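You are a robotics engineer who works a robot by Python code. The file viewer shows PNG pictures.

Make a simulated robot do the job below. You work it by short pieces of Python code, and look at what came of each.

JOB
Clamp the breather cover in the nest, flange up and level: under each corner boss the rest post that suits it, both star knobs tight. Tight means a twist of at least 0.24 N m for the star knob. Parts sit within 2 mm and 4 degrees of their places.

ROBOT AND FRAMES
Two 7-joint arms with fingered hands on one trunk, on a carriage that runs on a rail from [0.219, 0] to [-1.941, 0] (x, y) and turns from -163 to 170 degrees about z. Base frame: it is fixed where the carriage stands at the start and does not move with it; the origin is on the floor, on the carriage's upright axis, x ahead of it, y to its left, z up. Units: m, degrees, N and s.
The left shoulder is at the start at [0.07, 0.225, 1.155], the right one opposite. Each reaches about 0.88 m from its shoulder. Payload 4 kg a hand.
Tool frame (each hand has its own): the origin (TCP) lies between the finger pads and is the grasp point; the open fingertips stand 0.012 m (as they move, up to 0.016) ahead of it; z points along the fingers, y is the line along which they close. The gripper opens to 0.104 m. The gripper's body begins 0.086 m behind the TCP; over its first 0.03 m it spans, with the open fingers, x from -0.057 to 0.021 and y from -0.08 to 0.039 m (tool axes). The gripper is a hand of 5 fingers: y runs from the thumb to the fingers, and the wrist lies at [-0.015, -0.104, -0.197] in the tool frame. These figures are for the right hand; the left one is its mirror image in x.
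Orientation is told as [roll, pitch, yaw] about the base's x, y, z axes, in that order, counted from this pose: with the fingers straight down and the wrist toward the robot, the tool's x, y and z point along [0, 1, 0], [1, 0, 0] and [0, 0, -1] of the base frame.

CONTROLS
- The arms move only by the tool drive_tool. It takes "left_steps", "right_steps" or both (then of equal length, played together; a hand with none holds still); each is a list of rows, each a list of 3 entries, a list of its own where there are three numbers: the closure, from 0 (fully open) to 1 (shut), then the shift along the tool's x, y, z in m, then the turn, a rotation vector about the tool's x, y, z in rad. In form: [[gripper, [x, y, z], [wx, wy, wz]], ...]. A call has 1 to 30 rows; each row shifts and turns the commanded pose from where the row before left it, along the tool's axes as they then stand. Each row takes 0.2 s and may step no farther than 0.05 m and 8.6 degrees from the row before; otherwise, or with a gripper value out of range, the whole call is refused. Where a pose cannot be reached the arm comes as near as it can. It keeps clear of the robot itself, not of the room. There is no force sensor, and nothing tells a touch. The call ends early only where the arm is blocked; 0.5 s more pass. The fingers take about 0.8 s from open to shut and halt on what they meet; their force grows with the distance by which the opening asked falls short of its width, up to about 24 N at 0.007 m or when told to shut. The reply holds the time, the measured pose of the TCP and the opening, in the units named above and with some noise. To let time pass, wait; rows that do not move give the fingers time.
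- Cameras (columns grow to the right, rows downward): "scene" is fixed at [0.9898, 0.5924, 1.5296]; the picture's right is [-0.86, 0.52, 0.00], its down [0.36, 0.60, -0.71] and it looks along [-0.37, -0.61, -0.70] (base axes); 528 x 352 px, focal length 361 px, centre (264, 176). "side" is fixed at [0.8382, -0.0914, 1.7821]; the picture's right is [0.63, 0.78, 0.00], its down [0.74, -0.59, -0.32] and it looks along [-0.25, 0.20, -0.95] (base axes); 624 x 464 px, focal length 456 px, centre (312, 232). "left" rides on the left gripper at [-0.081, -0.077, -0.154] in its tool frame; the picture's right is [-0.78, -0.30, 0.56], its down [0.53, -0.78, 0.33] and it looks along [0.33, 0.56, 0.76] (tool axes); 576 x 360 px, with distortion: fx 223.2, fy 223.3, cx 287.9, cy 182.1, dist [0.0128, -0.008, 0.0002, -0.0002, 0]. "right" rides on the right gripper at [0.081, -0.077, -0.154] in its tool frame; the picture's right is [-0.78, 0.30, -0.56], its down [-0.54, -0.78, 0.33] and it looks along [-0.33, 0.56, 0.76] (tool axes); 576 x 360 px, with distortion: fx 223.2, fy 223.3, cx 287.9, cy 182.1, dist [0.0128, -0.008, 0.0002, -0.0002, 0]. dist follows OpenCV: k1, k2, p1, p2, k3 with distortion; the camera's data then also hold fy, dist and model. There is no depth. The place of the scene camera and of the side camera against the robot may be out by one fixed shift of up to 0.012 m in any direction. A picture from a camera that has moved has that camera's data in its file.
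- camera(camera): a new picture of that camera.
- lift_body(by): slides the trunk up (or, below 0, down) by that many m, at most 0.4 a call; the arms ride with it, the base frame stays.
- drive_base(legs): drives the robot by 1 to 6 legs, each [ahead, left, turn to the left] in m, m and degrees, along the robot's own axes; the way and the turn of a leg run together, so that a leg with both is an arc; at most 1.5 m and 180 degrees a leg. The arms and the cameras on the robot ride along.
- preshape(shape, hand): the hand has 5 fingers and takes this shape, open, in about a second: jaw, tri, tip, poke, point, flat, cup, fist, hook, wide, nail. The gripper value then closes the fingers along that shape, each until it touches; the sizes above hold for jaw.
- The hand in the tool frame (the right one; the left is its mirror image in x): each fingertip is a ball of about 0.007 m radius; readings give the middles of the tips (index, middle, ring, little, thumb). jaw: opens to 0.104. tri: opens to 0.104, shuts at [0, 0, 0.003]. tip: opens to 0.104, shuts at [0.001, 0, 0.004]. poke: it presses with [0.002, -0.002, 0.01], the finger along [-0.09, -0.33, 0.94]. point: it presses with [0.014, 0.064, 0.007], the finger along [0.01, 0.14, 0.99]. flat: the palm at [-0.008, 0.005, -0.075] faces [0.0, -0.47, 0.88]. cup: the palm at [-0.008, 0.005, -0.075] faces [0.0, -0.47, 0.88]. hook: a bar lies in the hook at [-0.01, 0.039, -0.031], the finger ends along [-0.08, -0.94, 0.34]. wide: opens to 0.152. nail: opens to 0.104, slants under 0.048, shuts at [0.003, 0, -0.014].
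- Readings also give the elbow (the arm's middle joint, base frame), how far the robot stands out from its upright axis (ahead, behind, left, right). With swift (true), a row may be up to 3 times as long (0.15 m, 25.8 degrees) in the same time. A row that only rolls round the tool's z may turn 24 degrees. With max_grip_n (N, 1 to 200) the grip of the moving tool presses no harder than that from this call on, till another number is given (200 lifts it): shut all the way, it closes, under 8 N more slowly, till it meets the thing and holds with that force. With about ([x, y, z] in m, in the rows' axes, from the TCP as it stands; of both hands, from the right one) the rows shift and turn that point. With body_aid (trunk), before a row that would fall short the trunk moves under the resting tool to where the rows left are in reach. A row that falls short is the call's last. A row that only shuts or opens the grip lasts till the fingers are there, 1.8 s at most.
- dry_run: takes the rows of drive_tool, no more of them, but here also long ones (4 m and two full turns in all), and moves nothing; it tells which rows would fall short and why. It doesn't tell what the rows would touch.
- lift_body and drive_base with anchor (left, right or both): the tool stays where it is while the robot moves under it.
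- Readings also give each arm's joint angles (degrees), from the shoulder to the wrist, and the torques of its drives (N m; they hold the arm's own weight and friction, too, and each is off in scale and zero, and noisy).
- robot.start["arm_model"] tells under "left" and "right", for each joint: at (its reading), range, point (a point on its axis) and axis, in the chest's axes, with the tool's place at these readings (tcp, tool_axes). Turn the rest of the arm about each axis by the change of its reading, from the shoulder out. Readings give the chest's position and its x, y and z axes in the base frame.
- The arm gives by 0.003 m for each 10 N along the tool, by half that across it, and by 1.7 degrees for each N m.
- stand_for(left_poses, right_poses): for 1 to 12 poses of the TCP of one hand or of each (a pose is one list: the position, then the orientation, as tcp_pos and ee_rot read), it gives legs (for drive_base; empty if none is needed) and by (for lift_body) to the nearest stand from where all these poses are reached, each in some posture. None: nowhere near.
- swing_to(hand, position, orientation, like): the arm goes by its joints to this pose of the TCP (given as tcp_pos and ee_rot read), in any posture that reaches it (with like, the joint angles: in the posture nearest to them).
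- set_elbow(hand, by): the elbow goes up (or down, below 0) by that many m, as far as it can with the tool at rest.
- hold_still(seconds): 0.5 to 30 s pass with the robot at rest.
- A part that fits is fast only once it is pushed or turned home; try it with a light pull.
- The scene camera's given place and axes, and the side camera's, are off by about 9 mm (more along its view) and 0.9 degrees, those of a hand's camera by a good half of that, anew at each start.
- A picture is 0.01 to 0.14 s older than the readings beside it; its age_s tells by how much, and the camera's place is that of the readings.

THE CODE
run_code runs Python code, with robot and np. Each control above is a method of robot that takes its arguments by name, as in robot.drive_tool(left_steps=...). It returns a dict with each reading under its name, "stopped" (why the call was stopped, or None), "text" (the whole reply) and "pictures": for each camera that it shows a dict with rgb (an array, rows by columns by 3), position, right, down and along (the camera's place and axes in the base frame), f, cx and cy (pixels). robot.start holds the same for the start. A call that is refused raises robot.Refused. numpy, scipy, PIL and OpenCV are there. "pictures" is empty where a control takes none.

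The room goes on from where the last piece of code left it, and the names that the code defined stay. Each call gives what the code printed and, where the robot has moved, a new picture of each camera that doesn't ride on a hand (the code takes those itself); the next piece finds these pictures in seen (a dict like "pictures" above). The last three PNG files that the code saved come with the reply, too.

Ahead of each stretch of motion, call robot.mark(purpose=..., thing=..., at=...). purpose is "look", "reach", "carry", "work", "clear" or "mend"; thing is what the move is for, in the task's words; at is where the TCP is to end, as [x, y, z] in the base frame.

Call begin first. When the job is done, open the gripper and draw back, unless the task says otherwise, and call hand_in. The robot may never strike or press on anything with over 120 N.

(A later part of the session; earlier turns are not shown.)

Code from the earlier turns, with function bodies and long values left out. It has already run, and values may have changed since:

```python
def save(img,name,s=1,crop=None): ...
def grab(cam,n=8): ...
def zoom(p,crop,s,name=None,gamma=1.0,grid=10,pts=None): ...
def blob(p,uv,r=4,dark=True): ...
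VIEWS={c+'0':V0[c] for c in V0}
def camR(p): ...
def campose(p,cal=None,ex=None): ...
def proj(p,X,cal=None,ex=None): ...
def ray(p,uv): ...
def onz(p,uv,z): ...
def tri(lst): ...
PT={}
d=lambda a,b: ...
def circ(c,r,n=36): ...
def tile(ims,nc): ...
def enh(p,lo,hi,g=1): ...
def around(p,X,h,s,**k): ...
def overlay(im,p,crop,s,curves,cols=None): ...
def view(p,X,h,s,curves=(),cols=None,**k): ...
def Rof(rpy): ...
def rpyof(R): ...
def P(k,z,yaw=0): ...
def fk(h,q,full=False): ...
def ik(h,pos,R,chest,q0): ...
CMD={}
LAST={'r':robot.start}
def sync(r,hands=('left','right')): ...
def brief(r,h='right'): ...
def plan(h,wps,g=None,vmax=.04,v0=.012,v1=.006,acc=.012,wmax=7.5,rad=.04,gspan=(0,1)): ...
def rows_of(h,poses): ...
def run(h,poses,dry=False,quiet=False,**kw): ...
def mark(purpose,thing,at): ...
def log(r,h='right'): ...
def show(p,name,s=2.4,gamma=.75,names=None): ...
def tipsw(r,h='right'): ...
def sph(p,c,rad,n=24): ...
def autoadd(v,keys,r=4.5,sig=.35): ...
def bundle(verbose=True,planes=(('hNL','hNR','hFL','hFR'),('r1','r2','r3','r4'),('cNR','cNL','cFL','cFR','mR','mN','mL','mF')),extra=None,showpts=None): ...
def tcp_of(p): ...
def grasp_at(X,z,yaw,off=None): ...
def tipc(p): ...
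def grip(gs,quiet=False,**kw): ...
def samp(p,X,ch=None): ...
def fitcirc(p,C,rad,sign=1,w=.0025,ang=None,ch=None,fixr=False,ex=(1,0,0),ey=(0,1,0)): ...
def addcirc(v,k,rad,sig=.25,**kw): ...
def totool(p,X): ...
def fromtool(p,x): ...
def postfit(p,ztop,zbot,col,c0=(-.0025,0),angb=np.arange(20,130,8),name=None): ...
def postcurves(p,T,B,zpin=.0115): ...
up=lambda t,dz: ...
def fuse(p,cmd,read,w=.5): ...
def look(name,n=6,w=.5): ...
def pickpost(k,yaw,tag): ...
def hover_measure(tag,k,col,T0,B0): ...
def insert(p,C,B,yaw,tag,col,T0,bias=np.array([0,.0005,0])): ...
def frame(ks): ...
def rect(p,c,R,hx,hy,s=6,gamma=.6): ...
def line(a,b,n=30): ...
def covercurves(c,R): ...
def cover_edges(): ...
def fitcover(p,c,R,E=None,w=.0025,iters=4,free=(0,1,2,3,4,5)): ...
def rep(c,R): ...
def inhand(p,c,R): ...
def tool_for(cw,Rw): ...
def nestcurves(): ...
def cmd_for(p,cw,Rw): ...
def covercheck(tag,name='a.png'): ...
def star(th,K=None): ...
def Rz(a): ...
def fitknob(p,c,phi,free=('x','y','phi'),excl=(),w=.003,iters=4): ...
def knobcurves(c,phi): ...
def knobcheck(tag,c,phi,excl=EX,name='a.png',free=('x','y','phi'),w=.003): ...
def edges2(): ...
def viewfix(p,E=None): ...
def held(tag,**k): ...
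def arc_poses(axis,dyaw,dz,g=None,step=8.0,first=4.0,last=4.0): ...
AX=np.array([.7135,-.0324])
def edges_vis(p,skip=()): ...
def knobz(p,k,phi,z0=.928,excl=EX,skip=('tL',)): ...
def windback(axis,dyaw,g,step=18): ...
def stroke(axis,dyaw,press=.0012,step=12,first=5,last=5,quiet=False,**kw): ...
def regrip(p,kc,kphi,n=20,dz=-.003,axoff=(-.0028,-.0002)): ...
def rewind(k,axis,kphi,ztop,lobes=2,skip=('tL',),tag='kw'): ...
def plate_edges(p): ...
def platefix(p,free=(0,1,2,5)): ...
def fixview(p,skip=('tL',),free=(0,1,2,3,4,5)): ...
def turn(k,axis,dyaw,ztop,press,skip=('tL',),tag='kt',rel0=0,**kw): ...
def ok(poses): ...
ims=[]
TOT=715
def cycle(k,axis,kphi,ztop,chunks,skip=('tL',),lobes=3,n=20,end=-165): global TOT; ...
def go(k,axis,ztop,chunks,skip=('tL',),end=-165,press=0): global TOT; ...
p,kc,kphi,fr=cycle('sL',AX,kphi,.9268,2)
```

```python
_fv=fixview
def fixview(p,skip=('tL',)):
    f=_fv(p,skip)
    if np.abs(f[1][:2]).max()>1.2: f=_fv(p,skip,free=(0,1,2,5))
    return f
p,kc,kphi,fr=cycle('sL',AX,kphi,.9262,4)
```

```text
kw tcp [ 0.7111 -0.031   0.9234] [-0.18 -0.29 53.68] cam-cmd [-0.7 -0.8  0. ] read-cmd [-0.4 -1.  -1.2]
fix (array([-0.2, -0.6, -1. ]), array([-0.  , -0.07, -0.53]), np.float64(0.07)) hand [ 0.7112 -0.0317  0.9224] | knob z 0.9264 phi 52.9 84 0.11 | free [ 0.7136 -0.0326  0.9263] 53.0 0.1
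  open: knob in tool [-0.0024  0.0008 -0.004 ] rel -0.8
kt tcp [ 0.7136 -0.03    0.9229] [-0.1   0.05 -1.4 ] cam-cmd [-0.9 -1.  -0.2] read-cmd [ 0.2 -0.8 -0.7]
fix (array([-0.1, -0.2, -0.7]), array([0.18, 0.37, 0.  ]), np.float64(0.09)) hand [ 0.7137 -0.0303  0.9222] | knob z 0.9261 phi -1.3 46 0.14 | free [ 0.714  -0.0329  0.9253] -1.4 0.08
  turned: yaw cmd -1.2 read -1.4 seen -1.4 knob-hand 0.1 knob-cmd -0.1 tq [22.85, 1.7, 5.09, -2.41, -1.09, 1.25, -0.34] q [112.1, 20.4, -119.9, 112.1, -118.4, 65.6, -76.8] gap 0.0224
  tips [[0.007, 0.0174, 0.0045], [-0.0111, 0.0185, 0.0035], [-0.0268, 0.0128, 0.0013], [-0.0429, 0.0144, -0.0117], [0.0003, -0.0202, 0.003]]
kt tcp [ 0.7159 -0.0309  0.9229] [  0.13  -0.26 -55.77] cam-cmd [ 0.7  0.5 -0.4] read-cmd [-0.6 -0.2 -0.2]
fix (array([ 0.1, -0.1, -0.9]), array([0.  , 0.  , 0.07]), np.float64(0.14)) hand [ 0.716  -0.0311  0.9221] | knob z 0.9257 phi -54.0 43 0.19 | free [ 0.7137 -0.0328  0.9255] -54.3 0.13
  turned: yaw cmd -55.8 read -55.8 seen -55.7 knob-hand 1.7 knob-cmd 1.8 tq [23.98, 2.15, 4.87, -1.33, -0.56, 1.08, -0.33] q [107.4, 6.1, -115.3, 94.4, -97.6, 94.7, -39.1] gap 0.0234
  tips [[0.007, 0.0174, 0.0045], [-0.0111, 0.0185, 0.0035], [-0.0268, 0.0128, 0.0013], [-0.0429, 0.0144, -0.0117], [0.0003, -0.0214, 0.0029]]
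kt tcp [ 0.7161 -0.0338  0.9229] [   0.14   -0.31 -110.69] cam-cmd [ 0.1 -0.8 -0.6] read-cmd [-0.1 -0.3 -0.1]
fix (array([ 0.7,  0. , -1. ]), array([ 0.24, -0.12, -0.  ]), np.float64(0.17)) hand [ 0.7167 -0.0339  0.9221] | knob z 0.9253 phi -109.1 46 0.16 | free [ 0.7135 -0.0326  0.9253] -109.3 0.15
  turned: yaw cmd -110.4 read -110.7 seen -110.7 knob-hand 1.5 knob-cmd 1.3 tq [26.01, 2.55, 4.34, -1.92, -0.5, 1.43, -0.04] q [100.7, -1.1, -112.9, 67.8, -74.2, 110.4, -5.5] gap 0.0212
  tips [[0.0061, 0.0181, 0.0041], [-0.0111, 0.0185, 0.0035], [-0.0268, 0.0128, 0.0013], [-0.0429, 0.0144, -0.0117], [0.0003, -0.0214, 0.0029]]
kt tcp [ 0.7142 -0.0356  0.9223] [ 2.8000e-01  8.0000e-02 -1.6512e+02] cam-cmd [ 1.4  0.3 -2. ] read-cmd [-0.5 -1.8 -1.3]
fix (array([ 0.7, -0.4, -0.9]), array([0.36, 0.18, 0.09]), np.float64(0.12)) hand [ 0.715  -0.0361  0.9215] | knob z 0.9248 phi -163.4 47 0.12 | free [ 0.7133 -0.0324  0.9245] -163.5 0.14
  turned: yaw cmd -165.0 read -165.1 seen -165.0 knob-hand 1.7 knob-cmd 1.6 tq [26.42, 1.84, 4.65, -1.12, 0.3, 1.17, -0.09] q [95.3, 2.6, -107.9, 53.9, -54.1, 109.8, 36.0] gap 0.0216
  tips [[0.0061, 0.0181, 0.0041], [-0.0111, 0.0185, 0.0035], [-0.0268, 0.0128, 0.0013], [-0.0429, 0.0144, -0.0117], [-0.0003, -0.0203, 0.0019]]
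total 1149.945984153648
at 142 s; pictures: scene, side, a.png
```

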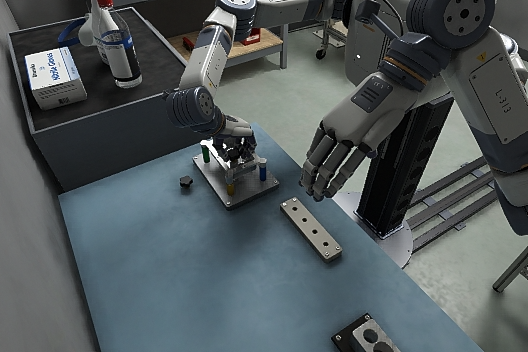

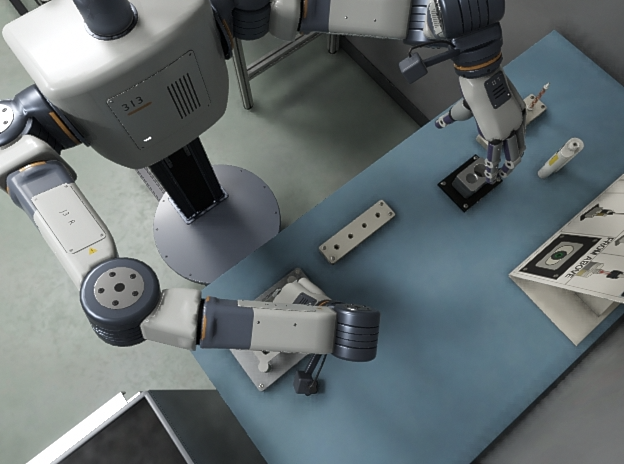

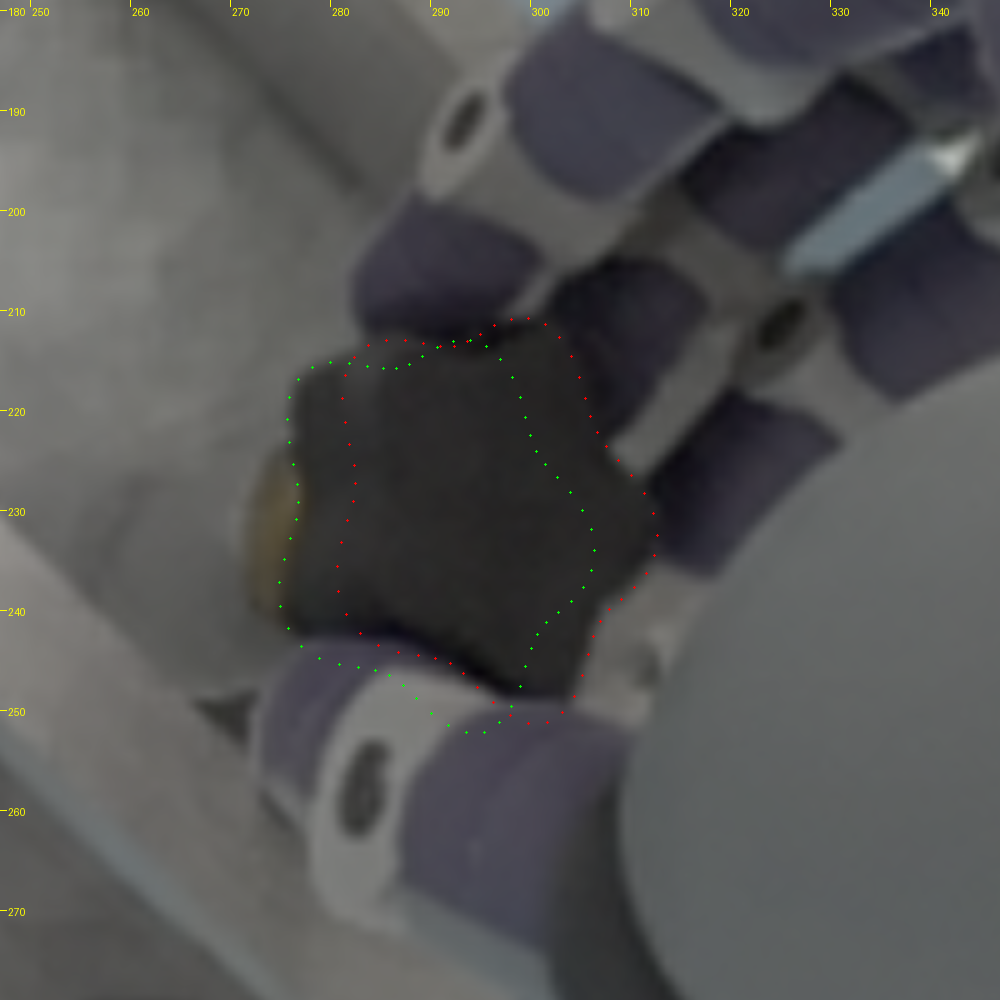

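```python
p,kc,kphi,fr=cycle('sL',AX,kphi,.9256,5,n=24)
```

```text
kw tcp [ 0.7111 -0.0311  0.9231] [ 0.24  0.12 52.63] cam-cmd [-0.9 -0.6 -0.4] read-cmd [-0.3 -1.6  0.3]
fix (array([ 0.2, -0.4, -0.7]), array([ 0.07, -0.28, -0.08]), np.float64(0.07)) hand [ 0.7113 -0.0315  0.9225] | knob z 0.9256 phi 52.0 84 0.11 | free [ 0.7137 -0.0326  0.9254] 52.1 0.12
  open: knob in tool [-0.0024  0.0006 -0.0032] rel -0.6
kt tcp [ 0.7132 -0.0297  0.9227] [ 0.14 -0.38  9.06] cam-cmd [ 0.1 -0.2  0.3] read-cmd [-0.5 -0.1  0.6]
fix (array([ 0.4, -0. , -1.1]), array([-0.05,  0.21,  1.13]), np.float64(0.09)) hand [ 0.7129 -0.0294  0.9216] | knob z 0.9253 phi 12.2 48 0.23 | free [ 0.7138 -0.0326  0.925 ] 12.2 0.17
  turned: yaw cmd 9.1 read 9.1 seen 10.2 knob-hand 2.0 knob-cmd 3.1 tq [23.95, 1.51, 6.13, -3.06, -1.12, 0.75, -0.28] q [112.3, 23.5, -120.6, 113.4, -120.8, 58.5, -85.9] gap 0.0203
  tips [[0.0075, 0.0169, 0.0039], [-0.011, 0.0187, 0.0031], [-0.0267, 0.0123, 0.0006], [-0.043, 0.0143, -0.0118], [-0.0006, -0.0198, 0.0036]]
kt tcp [ 0.7154 -0.0299  0.9223] [  0.1   -0.17 -34.69] cam-cmd [-0.4  1.6 -1.4] read-cmd [ 0.8 -0.1  0.4]
fix (array([ 0.8,  0.1, -0.2]), array([-0.68, -0.46,  0.76]), np.float64(0.15)) hand [ 0.7155 -0.0293  0.9218] | knob z 0.9249 phi -31.6 43 0.19 | free [ 0.7138 -0.0318  0.9261] -31.7 0.13
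  turned: yaw cmd -34.4 read -34.7 seen -33.9 knob-hand 2.3 knob-cmd 2.8 tq [23.59, 2.44, 5.14, -2.7, -0.79, 1.47, -0.25] q [109.7, 10.7, -117.3, 103.2, -106.8, 84.8, -52.0] gap 0.0203
  tips [[0.0075, 0.0169, 0.0039], [-0.011, 0.0187, 0.0031], [-0.0267, 0.0123, 0.0006], [-0.043, 0.0143, -0.0118], [-0.0006, -0.0198, 0.0036]]
kt tcp [ 0.7158 -0.0323  0.9225] [ 2.00e-02  1.30e-01 -7.81e+01] cam-cmd [-0.9 -0.5 -0.1] read-cmd [-1.2 -0.7  0. ]
fix (array([ 1.1,  0.2, -1.7]), array([-0.05, -0.36,  0.24]), np.float64(0.13)) hand [ 0.7165 -0.032   0.9208] | knob z 0.9242 phi -74.7 44 0.25 | free [ 0.713  -0.0327  0.9233] -73.4 0.2
  turned: yaw cmd -77.9 read -78.1 seen -77.9 knob-hand 3.1 knob-cmd 3.2 tq [24.16, 3.06, 4.84, -1.97, -0.53, 1.54, -0.23] q [105.3, 2.1, -115.0, 83.6, -87.2, 101.5, -25.8] gap 0.0202
  tips [[0.0075, 0.0169, 0.0039], [-0.0119, 0.0193, 0.0039], [-0.0267, 0.0123, 0.0006], [-0.043, 0.0143, -0.0118], [0.0007, -0.0199, 0.003]]
kt tcp [ 0.716  -0.0344  0.9221] [   0.29   -0.34 -121.59] cam-cmd [-0.5  0.2 -0.8] read-cmd [ 1.3 -1.4 -0.9]
fix (array([ 0.9, -0.1, -1.2]), array([ 0.31, -0.16,  0.64]), np.float64(0.14)) hand [ 0.7166 -0.0344  0.9211] | knob z 0.924 phi -116.3 42 0.34 | free [ 0.7124 -0.0331  0.9227] -117.9 0.21
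  turned: yaw cmd -121.5 read -121.6 seen -121.0 knob-hand 4.6 knob-cmd 5.1 tq [26.11, 1.85, 4.55, -1.69, -0.12, 1.64, -0.12] q [99.4, -1.5, -112.5, 63.2, -69.8, 111.8, 2.0] gap 0.0199
  tips [[0.0075, 0.0169, 0.0039], [-0.0119, 0.0193, 0.0039], [-0.0267, 0.0123, 0.0006], [-0.043, 0.0143, -0.0118], [-0.0001, -0.0203, 0.0027]]
kt tcp [ 0.7142 -0.0355  0.9218] [ 3.0000e-01 -1.4000e-01 -1.6514e+02] cam-cmd [ 0.7 -0.6 -1.3] read-cmd [-0.1 -0.9 -1.4]
fix (array([ 0.7, -0.6, -1. ]), array([0.48, 0.25, 0.16]), np.float64(0.11)) hand [ 0.7148 -0.0363  0.921 ] | knob z 0.9242 phi -163.0 41 0.12 | free [ 0.7133 -0.0325  0.924 ] -163.1 0.1
  turned: yaw cmd -165.0 read -165.1 seen -165.0 knob-hand 2.0 knob-cmd 2.0 tq [27.78, 0.78, 5.17, -1.17, 0.28, 0.57, -0.16] q [96.5, 2.2, -110.2, 53.9, -51.9, 109.0, 35.3] gap 0.0201
  tips [[0.0075, 0.0169, 0.0039], [-0.0119, 0.0193, 0.0039], [-0.0267, 0.0123, 0.0006], [-0.043, 0.0143, -0.0118], [-0.0001, -0.0203, 0.0027]]
total 1367.5772130214004
at 155 s; pictures: scene, side, a.png
```

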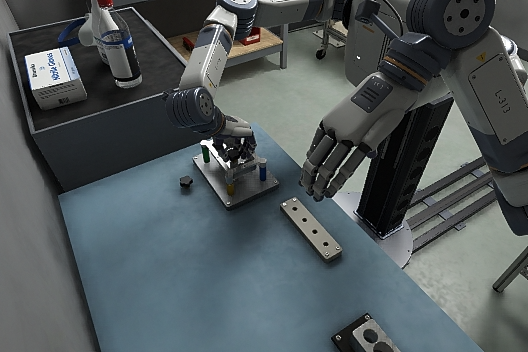

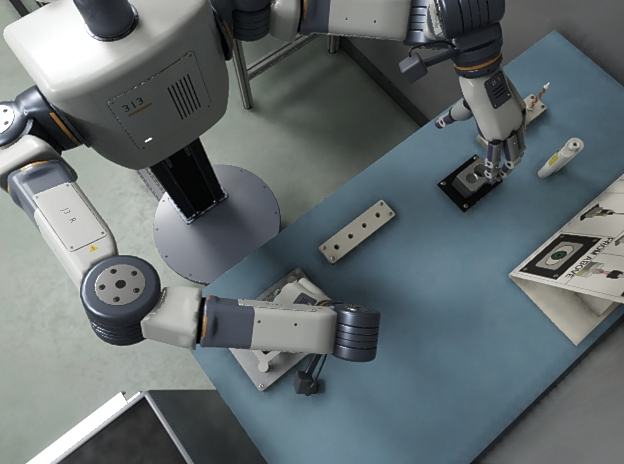

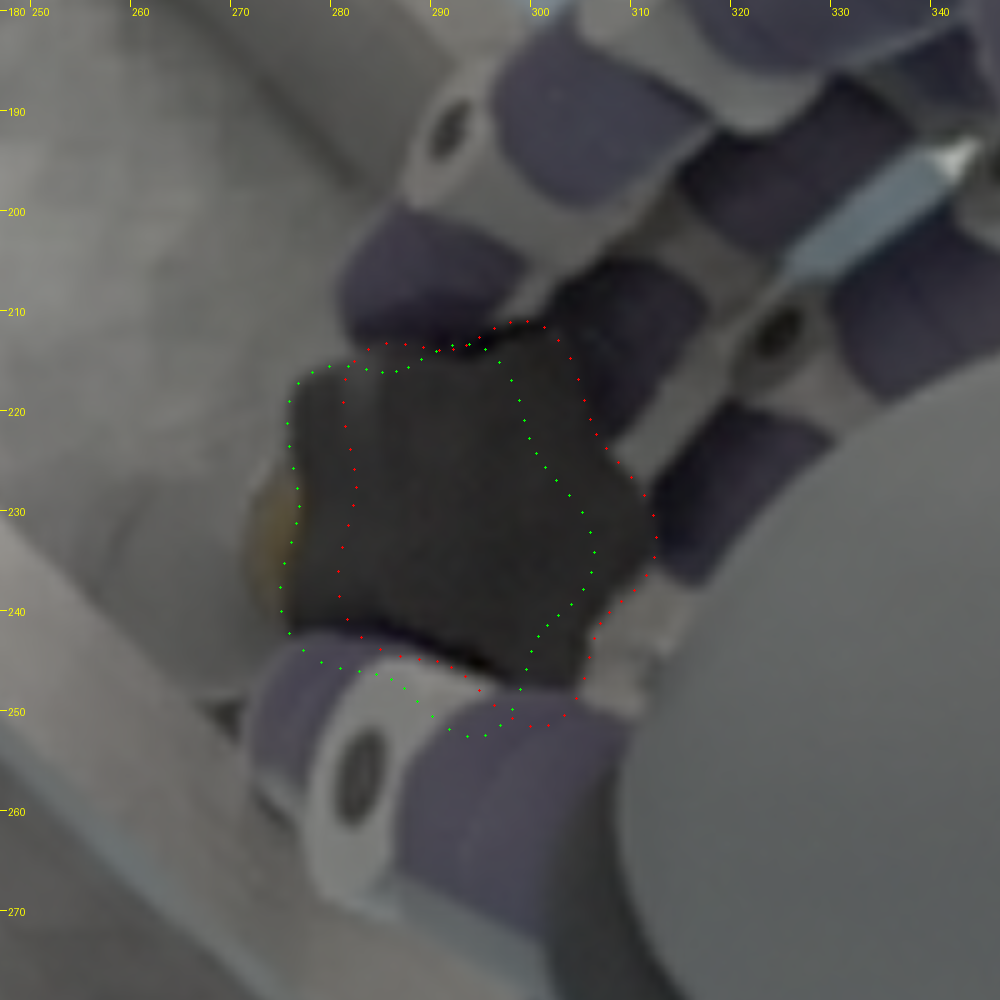

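```python
p,kc,kphi,fr=cycle('sL',AX,kphi,.9249,6,n=24)
```

```text
kw tcp [ 0.711  -0.0312  0.9219] [ 3.000e-02 -3.500e-01  5.294e+01] cam-cmd [ 0.1 -0.5 -1.1] read-cmd [-1.3 -1.8 -1. ]
fix (array([ 0.4, -0.9, -1.2]), array([ 0.03, -0.18, -0.3 ]), np.float64(0.08)) hand [ 0.7115 -0.0321  0.9208] | knob z 0.9249 phi 52.8 83 0.14 | free [ 0.7133 -0.0327  0.9251] 53.2 0.13
  open: knob in tool [-0.0018  0.0009 -0.0041] rel -0.2
kt tcp [ 0.7123 -0.0301  0.9216] [-9.000e-02  1.000e-02  1.647e+01] cam-cmd [-2.   0.3 -0.3] read-cmd [-0.6 -1.7 -0.5]
fix (array([ 0.3, -0.1, -0.9]), array([ 0.42, -0.02,  0.62]), np.float64(0.11)) hand [ 0.7122 -0.0302  0.921 ] | knob z 0.9248 phi 20.1 46 0.15 | free [ 0.7138 -0.0325  0.9245] 19.9 0.11
  turned: yaw cmd 16.7 read 16.5 seen 17.1 knob-hand 3.0 knob-cmd 3.4 tq [23.62, 1.24, 6.92, -3.01, -1.21, -0.05, -0.17] q [110.7, 26.0, -119.6, 113.3, -121.3, 54.5, -94.5] gap 0.0212
  tips [[0.0067, 0.0187, 0.004], [-0.0109, 0.019, 0.004], [-0.0273, 0.0136, -0.0003], [-0.0432, 0.0161, -0.0121], [-0.0004, -0.0196, 0.0033]]
kt tcp [ 0.714  -0.0296  0.9217] [  0.2   -0.34 -19.77] cam-cmd [-0.7  1.5 -0.1] read-cmd [-1.5 -0.6 -0.4]
fix (array([ 0. ,  0.3, -0.5]), array([ 0.28, -0.08,  0.27]), np.float64(0.17)) hand [ 0.7139 -0.0294  0.9214] | knob z 0.925 phi -14.1 41 0.29 | free [ 0.711  -0.0268  0.9346] -14.2 0.37
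  turned: yaw cmd -19.7 read -19.8 seen -19.5 knob-hand 5.4 knob-cmd 5.6 tq [25.16, 1.9, 5.5, -2.85, -1.16, 0.95, -0.09] q [109.5, 15.4, -117.0, 108.4, -114.2, 78.5, -62.4] gap 0.0203
  tips [[0.0068, 0.0168, 0.0037], [-0.0109, 0.019, 0.004], [-0.0273, 0.0136, -0.0003], [-0.0432, 0.0161, -0.0121], [-0.0004, -0.0196, 0.0033]]
kt tcp [ 0.7156 -0.0308  0.9217] [  0.18  -0.39 -55.91] cam-cmd [-0.9  0.3 -0.2] read-cmd [-0.6  0.4 -0.2]
fix (array([ 0.9,  0.6, -0.7]), array([0.  , 0.  , 0.09]), np.float64(0.12)) hand [ 0.7164 -0.0301  0.921 ] | knob z 0.924 phi -47.1 40 0.29 | free [ 0.7137 -0.0332  0.9236] -47.0 0.14
  turned: yaw cmd -56.0 read -55.9 seen -55.8 knob-hand 8.7 knob-cmd 8.9 tq [25.0, 3.64, 4.73, -2.51, -0.93, 1.57, 0.01] q [106.0, 6.4, -114.1, 94.2, -99.1, 96.0, -39.0] gap 0.0202
  tips [[0.0057, 0.0184, 0.0033], [-0.0109, 0.019, 0.004], [-0.0273, 0.0136, -0.0003], [-0.0432, 0.0161, -0.0121], [-0.002, -0.0206, 0.0026]]
LAG 8.729443822864553
total 1476.5684274484963
at 166 s; pictures: scene, side, a.png
```

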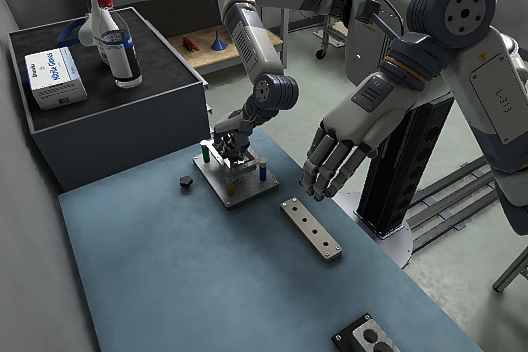

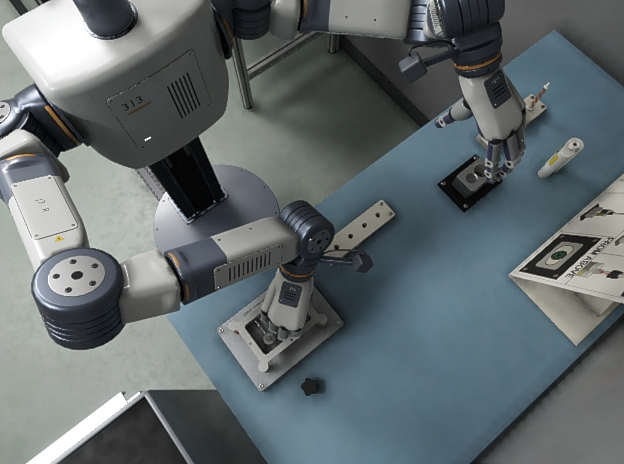

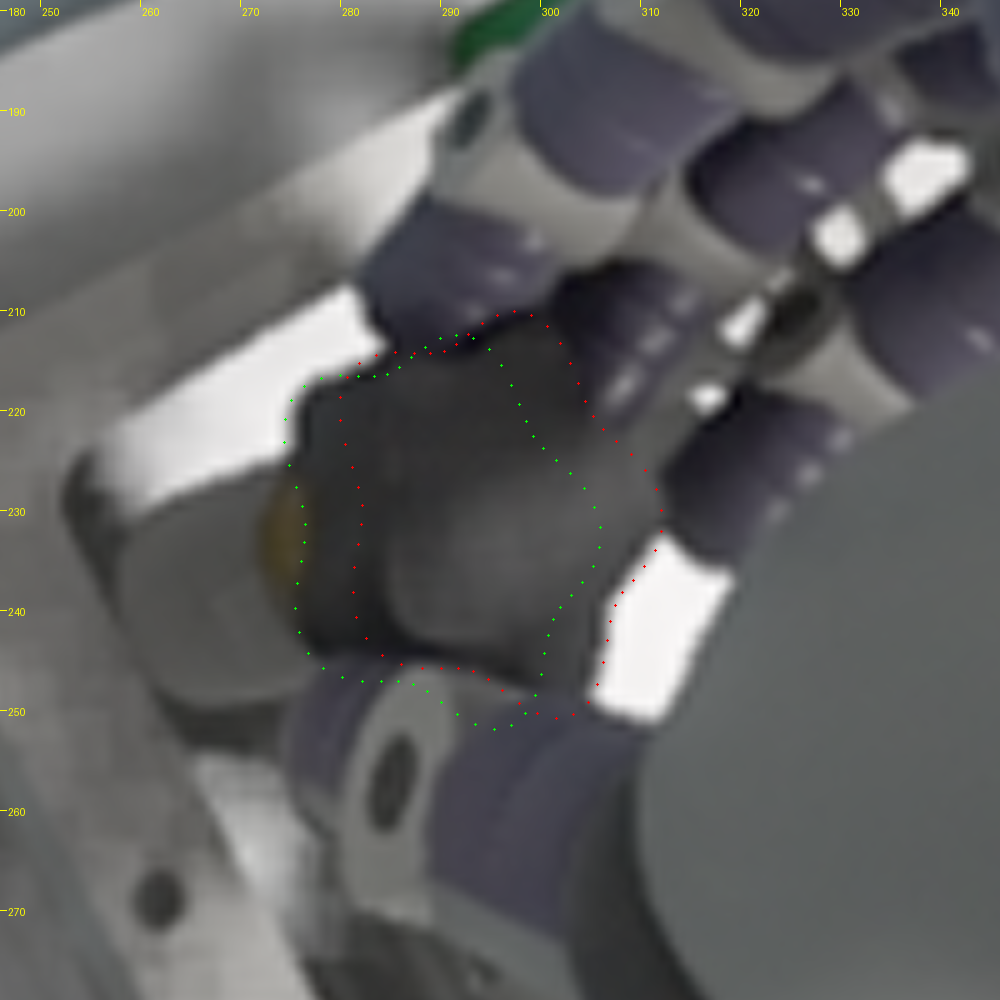

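```python
p,kc,kphi=turn('sL',AX,-18,.9245,0,rel0=12,step=6,first=4,last=4); TOT+=18
view(p,kc,50,10,knobcurves(kc,kphi),gamma=.55).save('a.png')
```

```text
kt tcp [ 0.7163 -0.0318  0.9219] [  0.12  -0.3  -73.57] cam-cmd [ 0.2  1.3 -0.2] read-cmd [-0.  -1.   0.5]
fix (array([ 0.4,  0.7, -1.4]), array([ 0.33, -0.19,  0.06]), np.float64(0.13)) hand [ 0.7166 -0.0312  0.9207] | knob z 0.9242 phi -64.6 45 0.15 | free [ 0.7131 -0.0334  0.9231] -64.8 0.13
  turned: yaw cmd -74.0 read -73.6 seen -73.5 knob-hand 8.9 knob-cmd 9.4 tq [25.48, 3.01, 4.58, -2.8, -0.8, 1.63, 0.09] q [103.8, 3.3, -112.9, 85.6, -91.5, 102.5, -28.5] gap 0.0202
  tips [[0.0057, 0.0184, 0.0033], [-0.0109, 0.019, 0.004], [-0.0273, 0.0136, -0.0003], [-0.0432, 0.0161, -0.0121], [-0.002, -0.0206, 0.0026]]
at 167 s; pictures: scene, side, a.png
```

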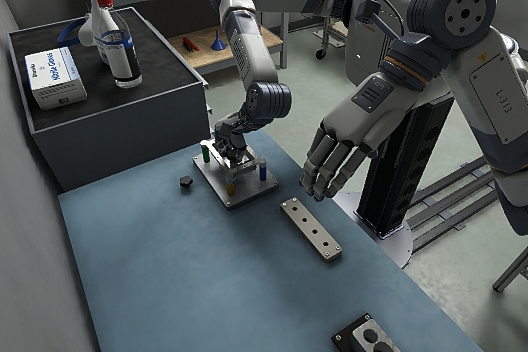

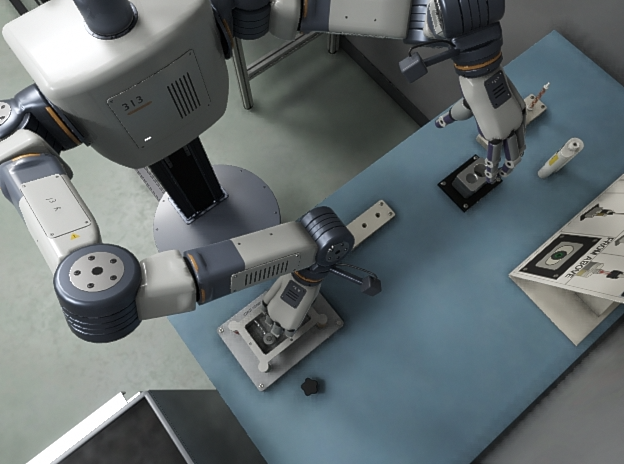

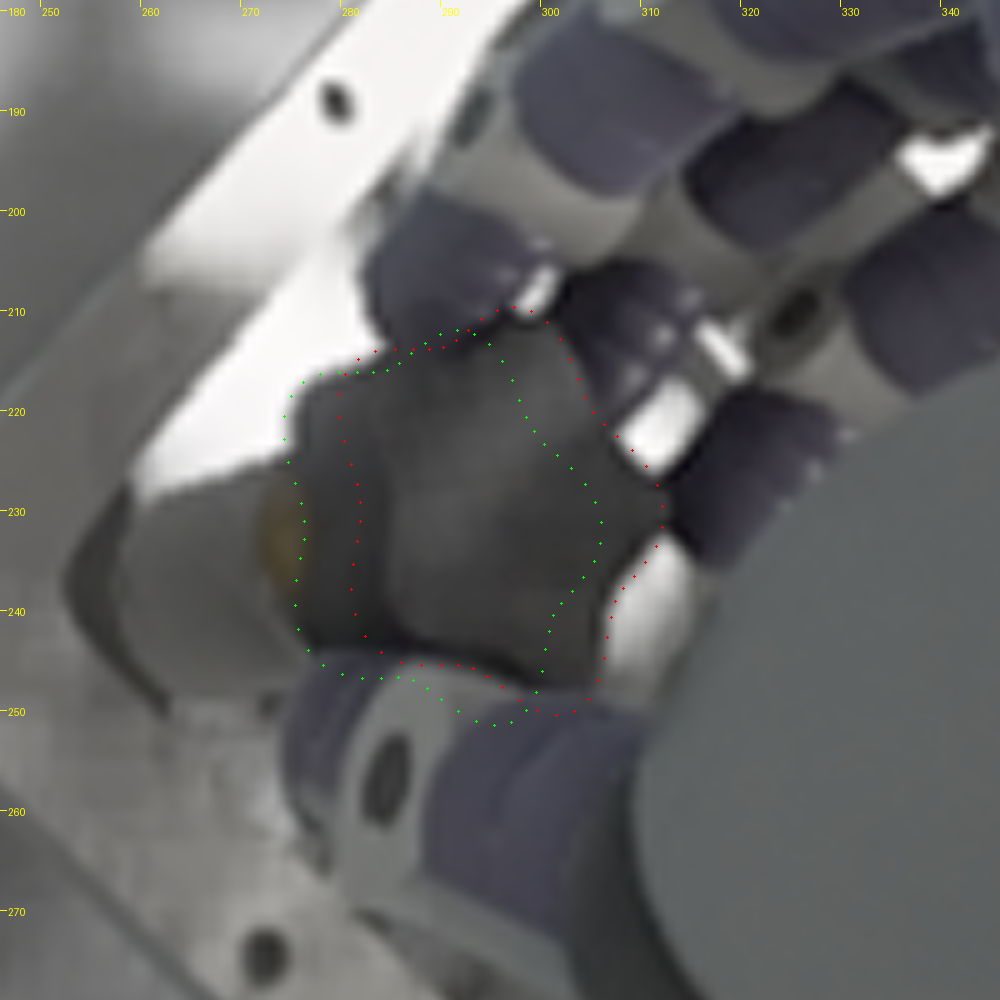

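```python
p,kc,kphi=turn('sL',AX,-24,.9245,0,rel0=12,step=6,first=4,last=4); TOT+=24
view(p,kc,50,10,knobcurves(kc,kphi),gamma=.55).save('a.png')
```

```text
kt tcp [ 0.7162 -0.0329  0.9216] [ 3.10e-01 -2.00e-02 -9.73e+01] cam-cmd [-0.1  1.3  0.5] read-cmd [-0.  -0.8 -1.1]
fix (array([ 0.8,  0.4, -1. ]), array([ 0.16, -0.03,  0.38]), np.float64(0.16)) hand [ 0.7167 -0.0325  0.9207] | knob z 0.9243 phi -86.3 42 0.19 | free [ 0.7141 -0.032   0.9252] -86.4 0.11
  turned: yaw cmd -98.0 read -97.3 seen -96.9 knob-hand 10.6 knob-cmd 11.7 tq [25.66, 2.39, 4.43, -2.21, -0.27, 1.7, 0.22] q [100.7, 0.6, -111.2, 74.3, -82.1, 109.0, -13.5] gap 0.0206
  tips [[0.0057, 0.0184, 0.0033], [-0.0109, 0.019, 0.004], [-0.0273, 0.0136, -0.0003], [-0.0432, 0.0161, -0.0121], [-0.002, -0.0206, 0.0026]]
at 169 s; pictures: scene, side, a.png
```

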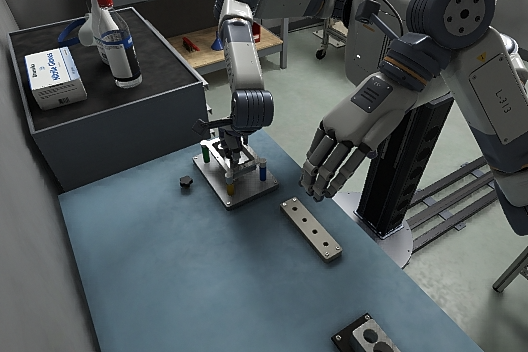

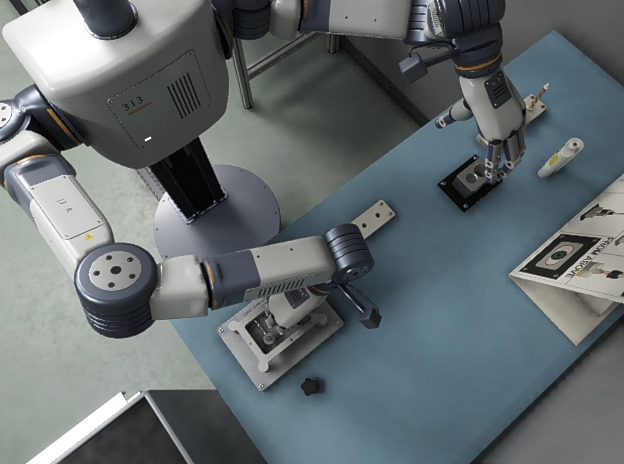

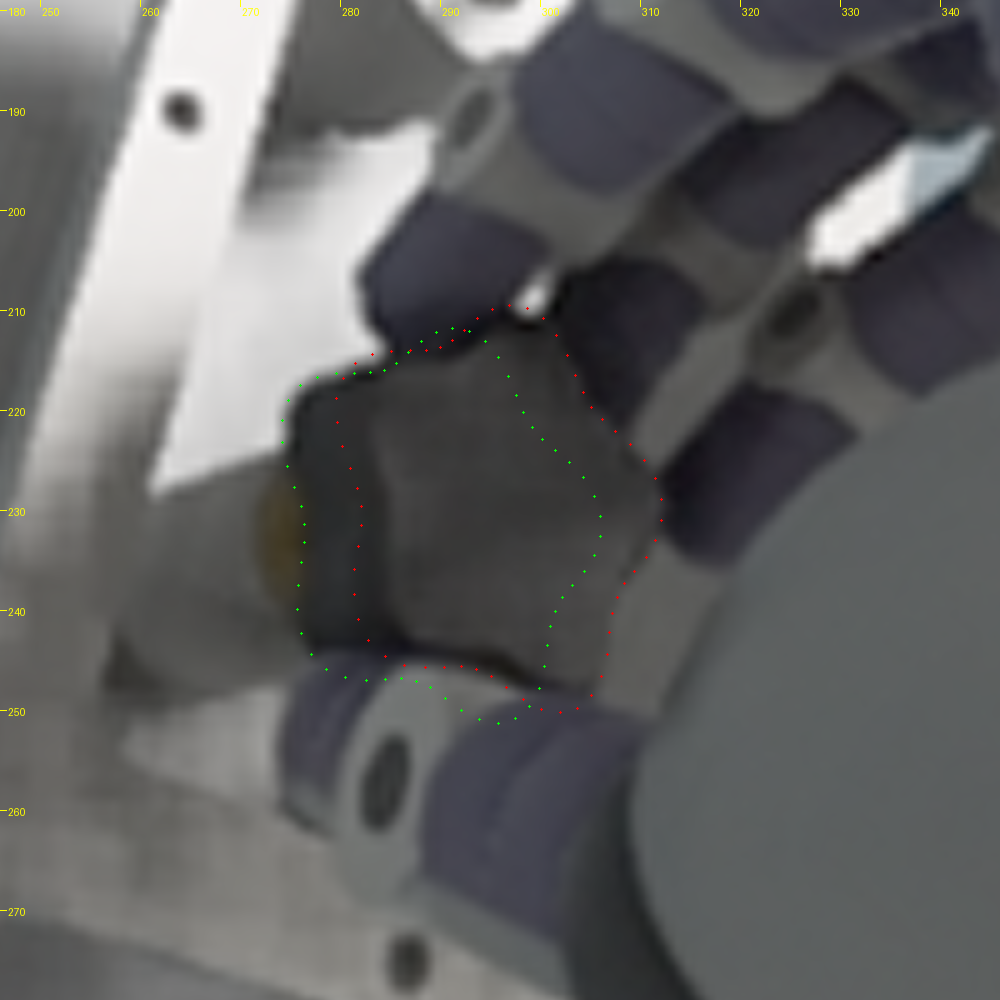

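```python
p,kc,kphi=turn('sL',AX,-14,.9245,0,rel0=13,step=6,first=4,last=4); TOT+=14; print(TOT)
view(p,kc,50,10,knobcurves(kc,kphi),gamma=.55).save('a.png')
```

```text
kt tcp [ 0.716  -0.037   0.9209] [   0.28   -0.25 -111.98] cam-cmd [-0. -6. -2.] read-cmd [-0.1 -7.4 -1.5]
fix (array([ 3. , -0.8, -1.2]), array([ 0.1 , -0.03,  0.26]), np.float64(0.15)) hand [ 0.7189 -0.0378  0.9198] | knob z 0.9273 phi -79.8 23 0.46 | free [ 0.7005 -0.0377  0.9064] -81.3 0.48
  turned: yaw cmd -112.0 read -112.0 seen -111.7 knob-hand 32.0 knob-cmd 32.3 tq [28.61, -1.69, 7.95, -1.94, 0.26, -0.5, -0.37] q [101.6, -1.1, -114.7, 67.7, -72.4, 109.3, -5.0] gap 0.0173
  tips [[0.0049, 0.0123, 0.0022], [-0.0107, 0.0144, 0.0027], [-0.027, 0.013, 0.0001], [-0.0435, 0.0145, -0.0117], [0.0141, 0.0074, -0.0063]]
1532.5684274484963
at 170 s; pictures: scene, side, a.png
```

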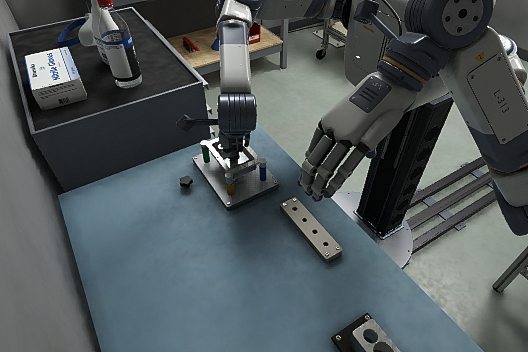

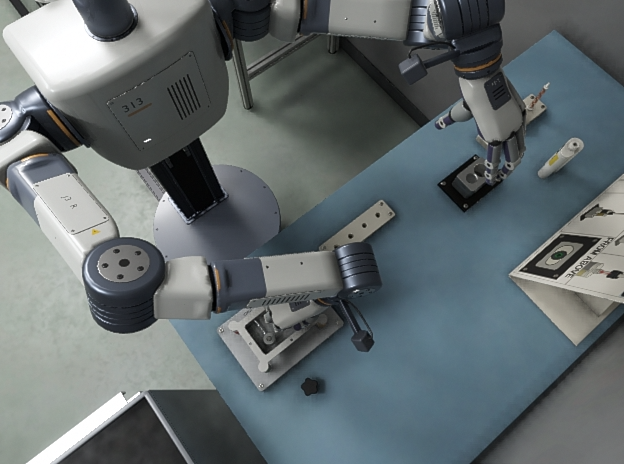

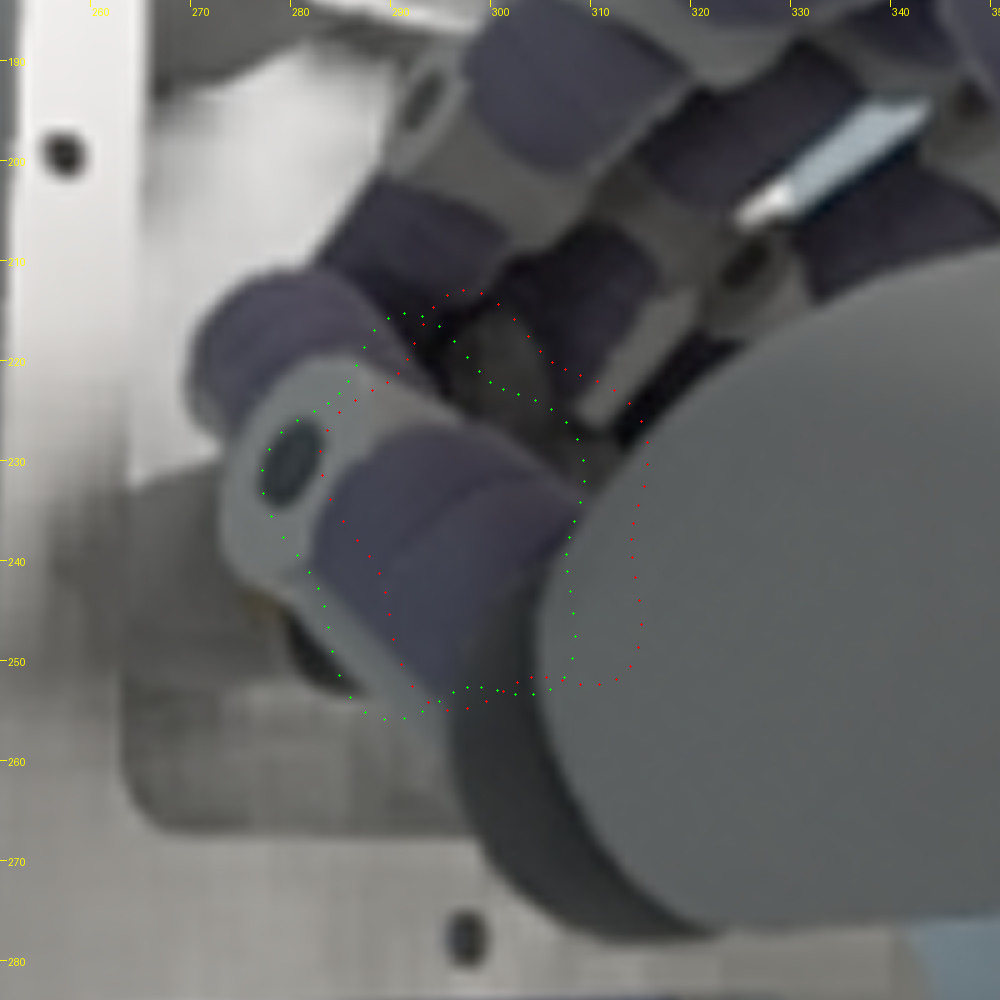

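```python
c=CMD['right']; p0=c['p'].copy(); R=c['R']
mark('clear','star knob',up(p0,.045))
r=run('right',[(up(p0,.006),R,.8),(up(p0,.016),R,.72),(up(p0,.028),Rz(3)@R,.62),(up(p0,.040),Rz(10)@R,.55)])
p=look('kL'); kc,kphi=knobz(p,'sL',-92,z0=.9245,excl=())
show(p,'b.png',names=['sL','sR','k1'])
view(p,kc,40,12,knobcurves(kc,kphi),gamma=.55).save('a.png')
```

```text
t 171.1 stopped None tcp [0.7157, -0.0346, 0.962] [-0.2, 0.0, -102.0] gap 0.0478 cmd [ 0.716  -0.0336  0.9618] [   0.    0. -102.]
 q [105.7, -0.2, -113.2, 72.3, -74.7, 110.1, -12.4] tq [25.22, 1.14, 4.94, -2.08, -0.24, 0.83, -0.17] elbow [0.5819, -0.2022, 1.2411] chest [0.1796, 0.0001, 1.1573]
 tips [[0.0062, 0.03, 0.0043], [-0.011, 0.0311, 0.0045], [-0.0271, 0.0311, -0.0002], [-0.0427, 0.033, -0.0121], [0.0003, -0.032, 0.0033]]
kL tcp [ 0.7161 -0.0342  0.9617] [-9.0000e-02 -9.0000e-02 -1.0196e+02] cam-cmd [ 0.6 -1.2 -0.7] read-cmd [-0.3 -1.   0.2]
fix (array([-0.2, -0. , -0.5]), array([0.29, 0.03, 0.01]), np.float64(0.18)) hand [ 0.7159 -0.0345  0.9614] | knob z 0.9243 phi -95.8 80 0.13 | free [ 0.7138 -0.0324  0.9247] -95.8 0.15
at 171 s; pictures: scene, side, b.png, a.png
```

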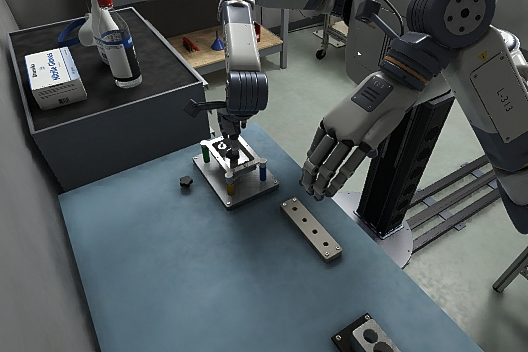

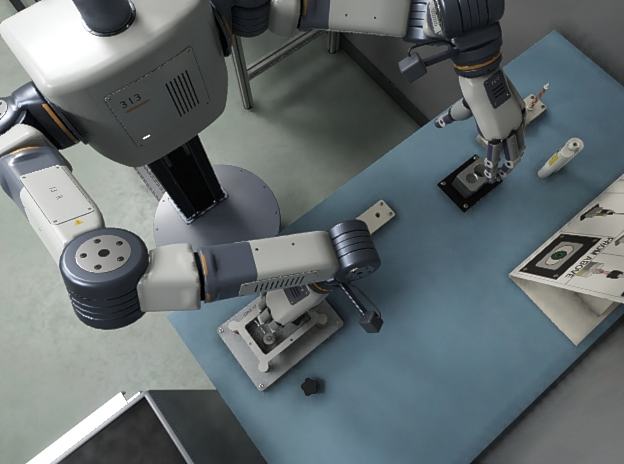

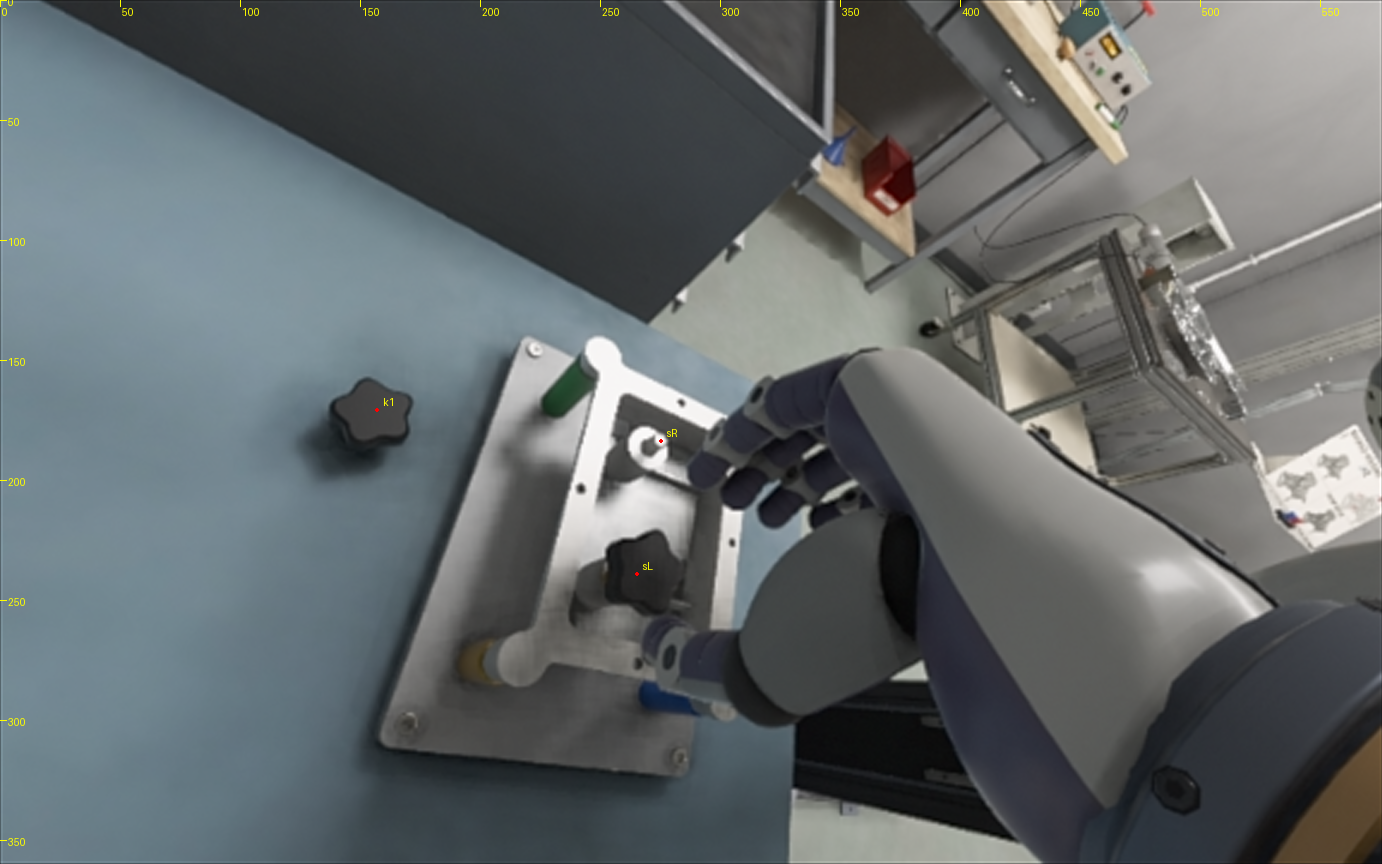

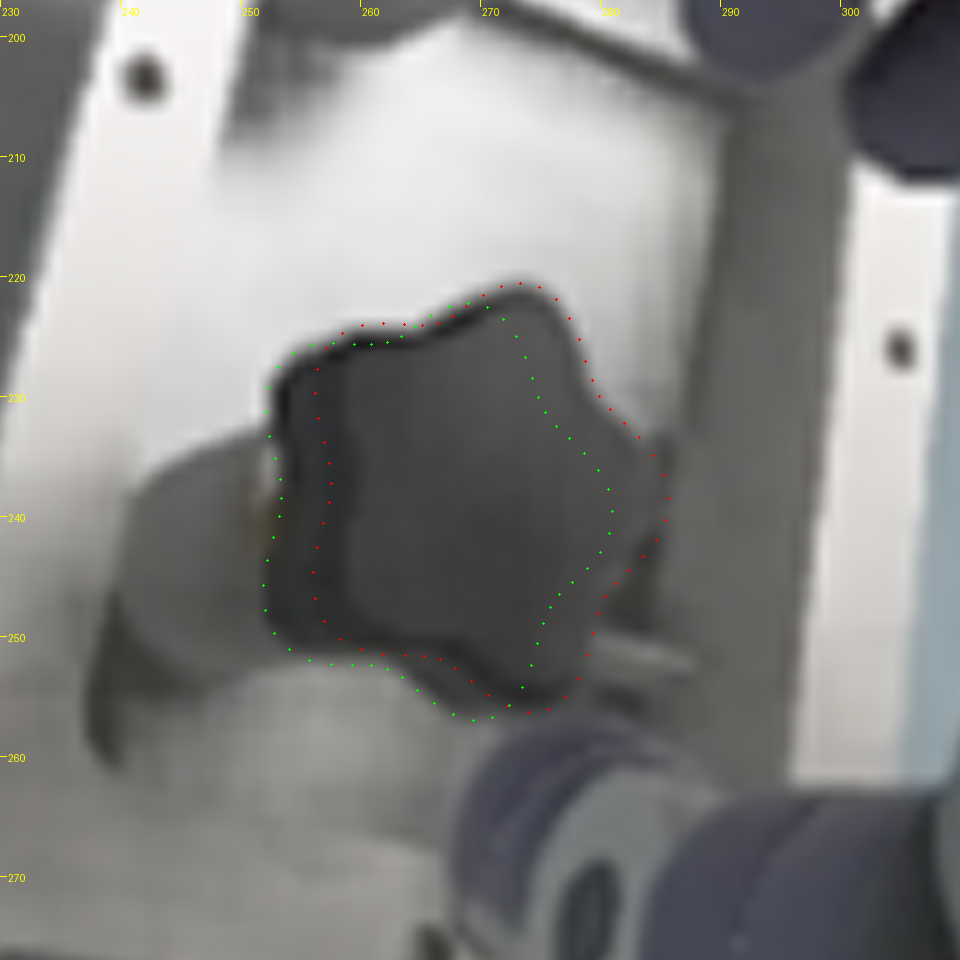

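```python
KOFF=np.array([-.0027,0,0])
t=grasp_at(PT['k1'],.880,14.2,KOFF); mark('reach','star knob',up(t,-.039))
pl=plan('right',[([t[0]-.008,t[1]+.004,.962],[0,0,-5]),(t,[0,0,14.2])],vmax=.035,v0=.02,acc=.012,wmax=8.2,rad=.03)
r=run('right',pl)
p=look('k10'); kc,kphi,K,n_,e_=fitknob(p,PT['k1'],14.2); print(np.round((kc-PT['k1'])*1000,1),kphi,n_,e_,np.round(totool(p,kc),4))
view(p,kc,50,10,knobcurves(kc,kphi),gamma=.55).save('a.png')
```

```text
t 174.9 stopped None tcp [0.8291, -0.0907, 0.879] [-0.1, -0.1, 14.3] gap 0.0478 cmd [ 0.8284 -0.0885  0.88  ] [ 0.   0.  14.2]
 q [101.8, 27.3, -120.9, 90.0, -115.8, 42.7, -114.0] tq [25.46, -0.41, 6.51, -1.68, -0.52, -0.34, -0.19] elbow [0.5582, -0.3652, 1.2065] chest [0.1819, 0.0007, 1.1553]
 tips [[0.0062, 0.03, 0.0043], [-0.011, 0.0311, 0.0045], [-0.0271, 0.0311, -0.0002], [-0.0427, 0.033, -0.0121], [0.0003, -0.032, 0.0033]]
k10 tcp [ 0.8285 -0.0891  0.8795] [-1.000e-02 -9.000e-02  1.426e+01] cam-cmd [-0.3  0.2 -1.2] read-cmd [ 0.7 -2.2 -1. ]
[0.3 1.3 0. ] 13.956849955874958 79 0.11779972785979503 [-0.0009  0.0006  0.0367]
at 175 s; pictures: scene, side, a.png
```

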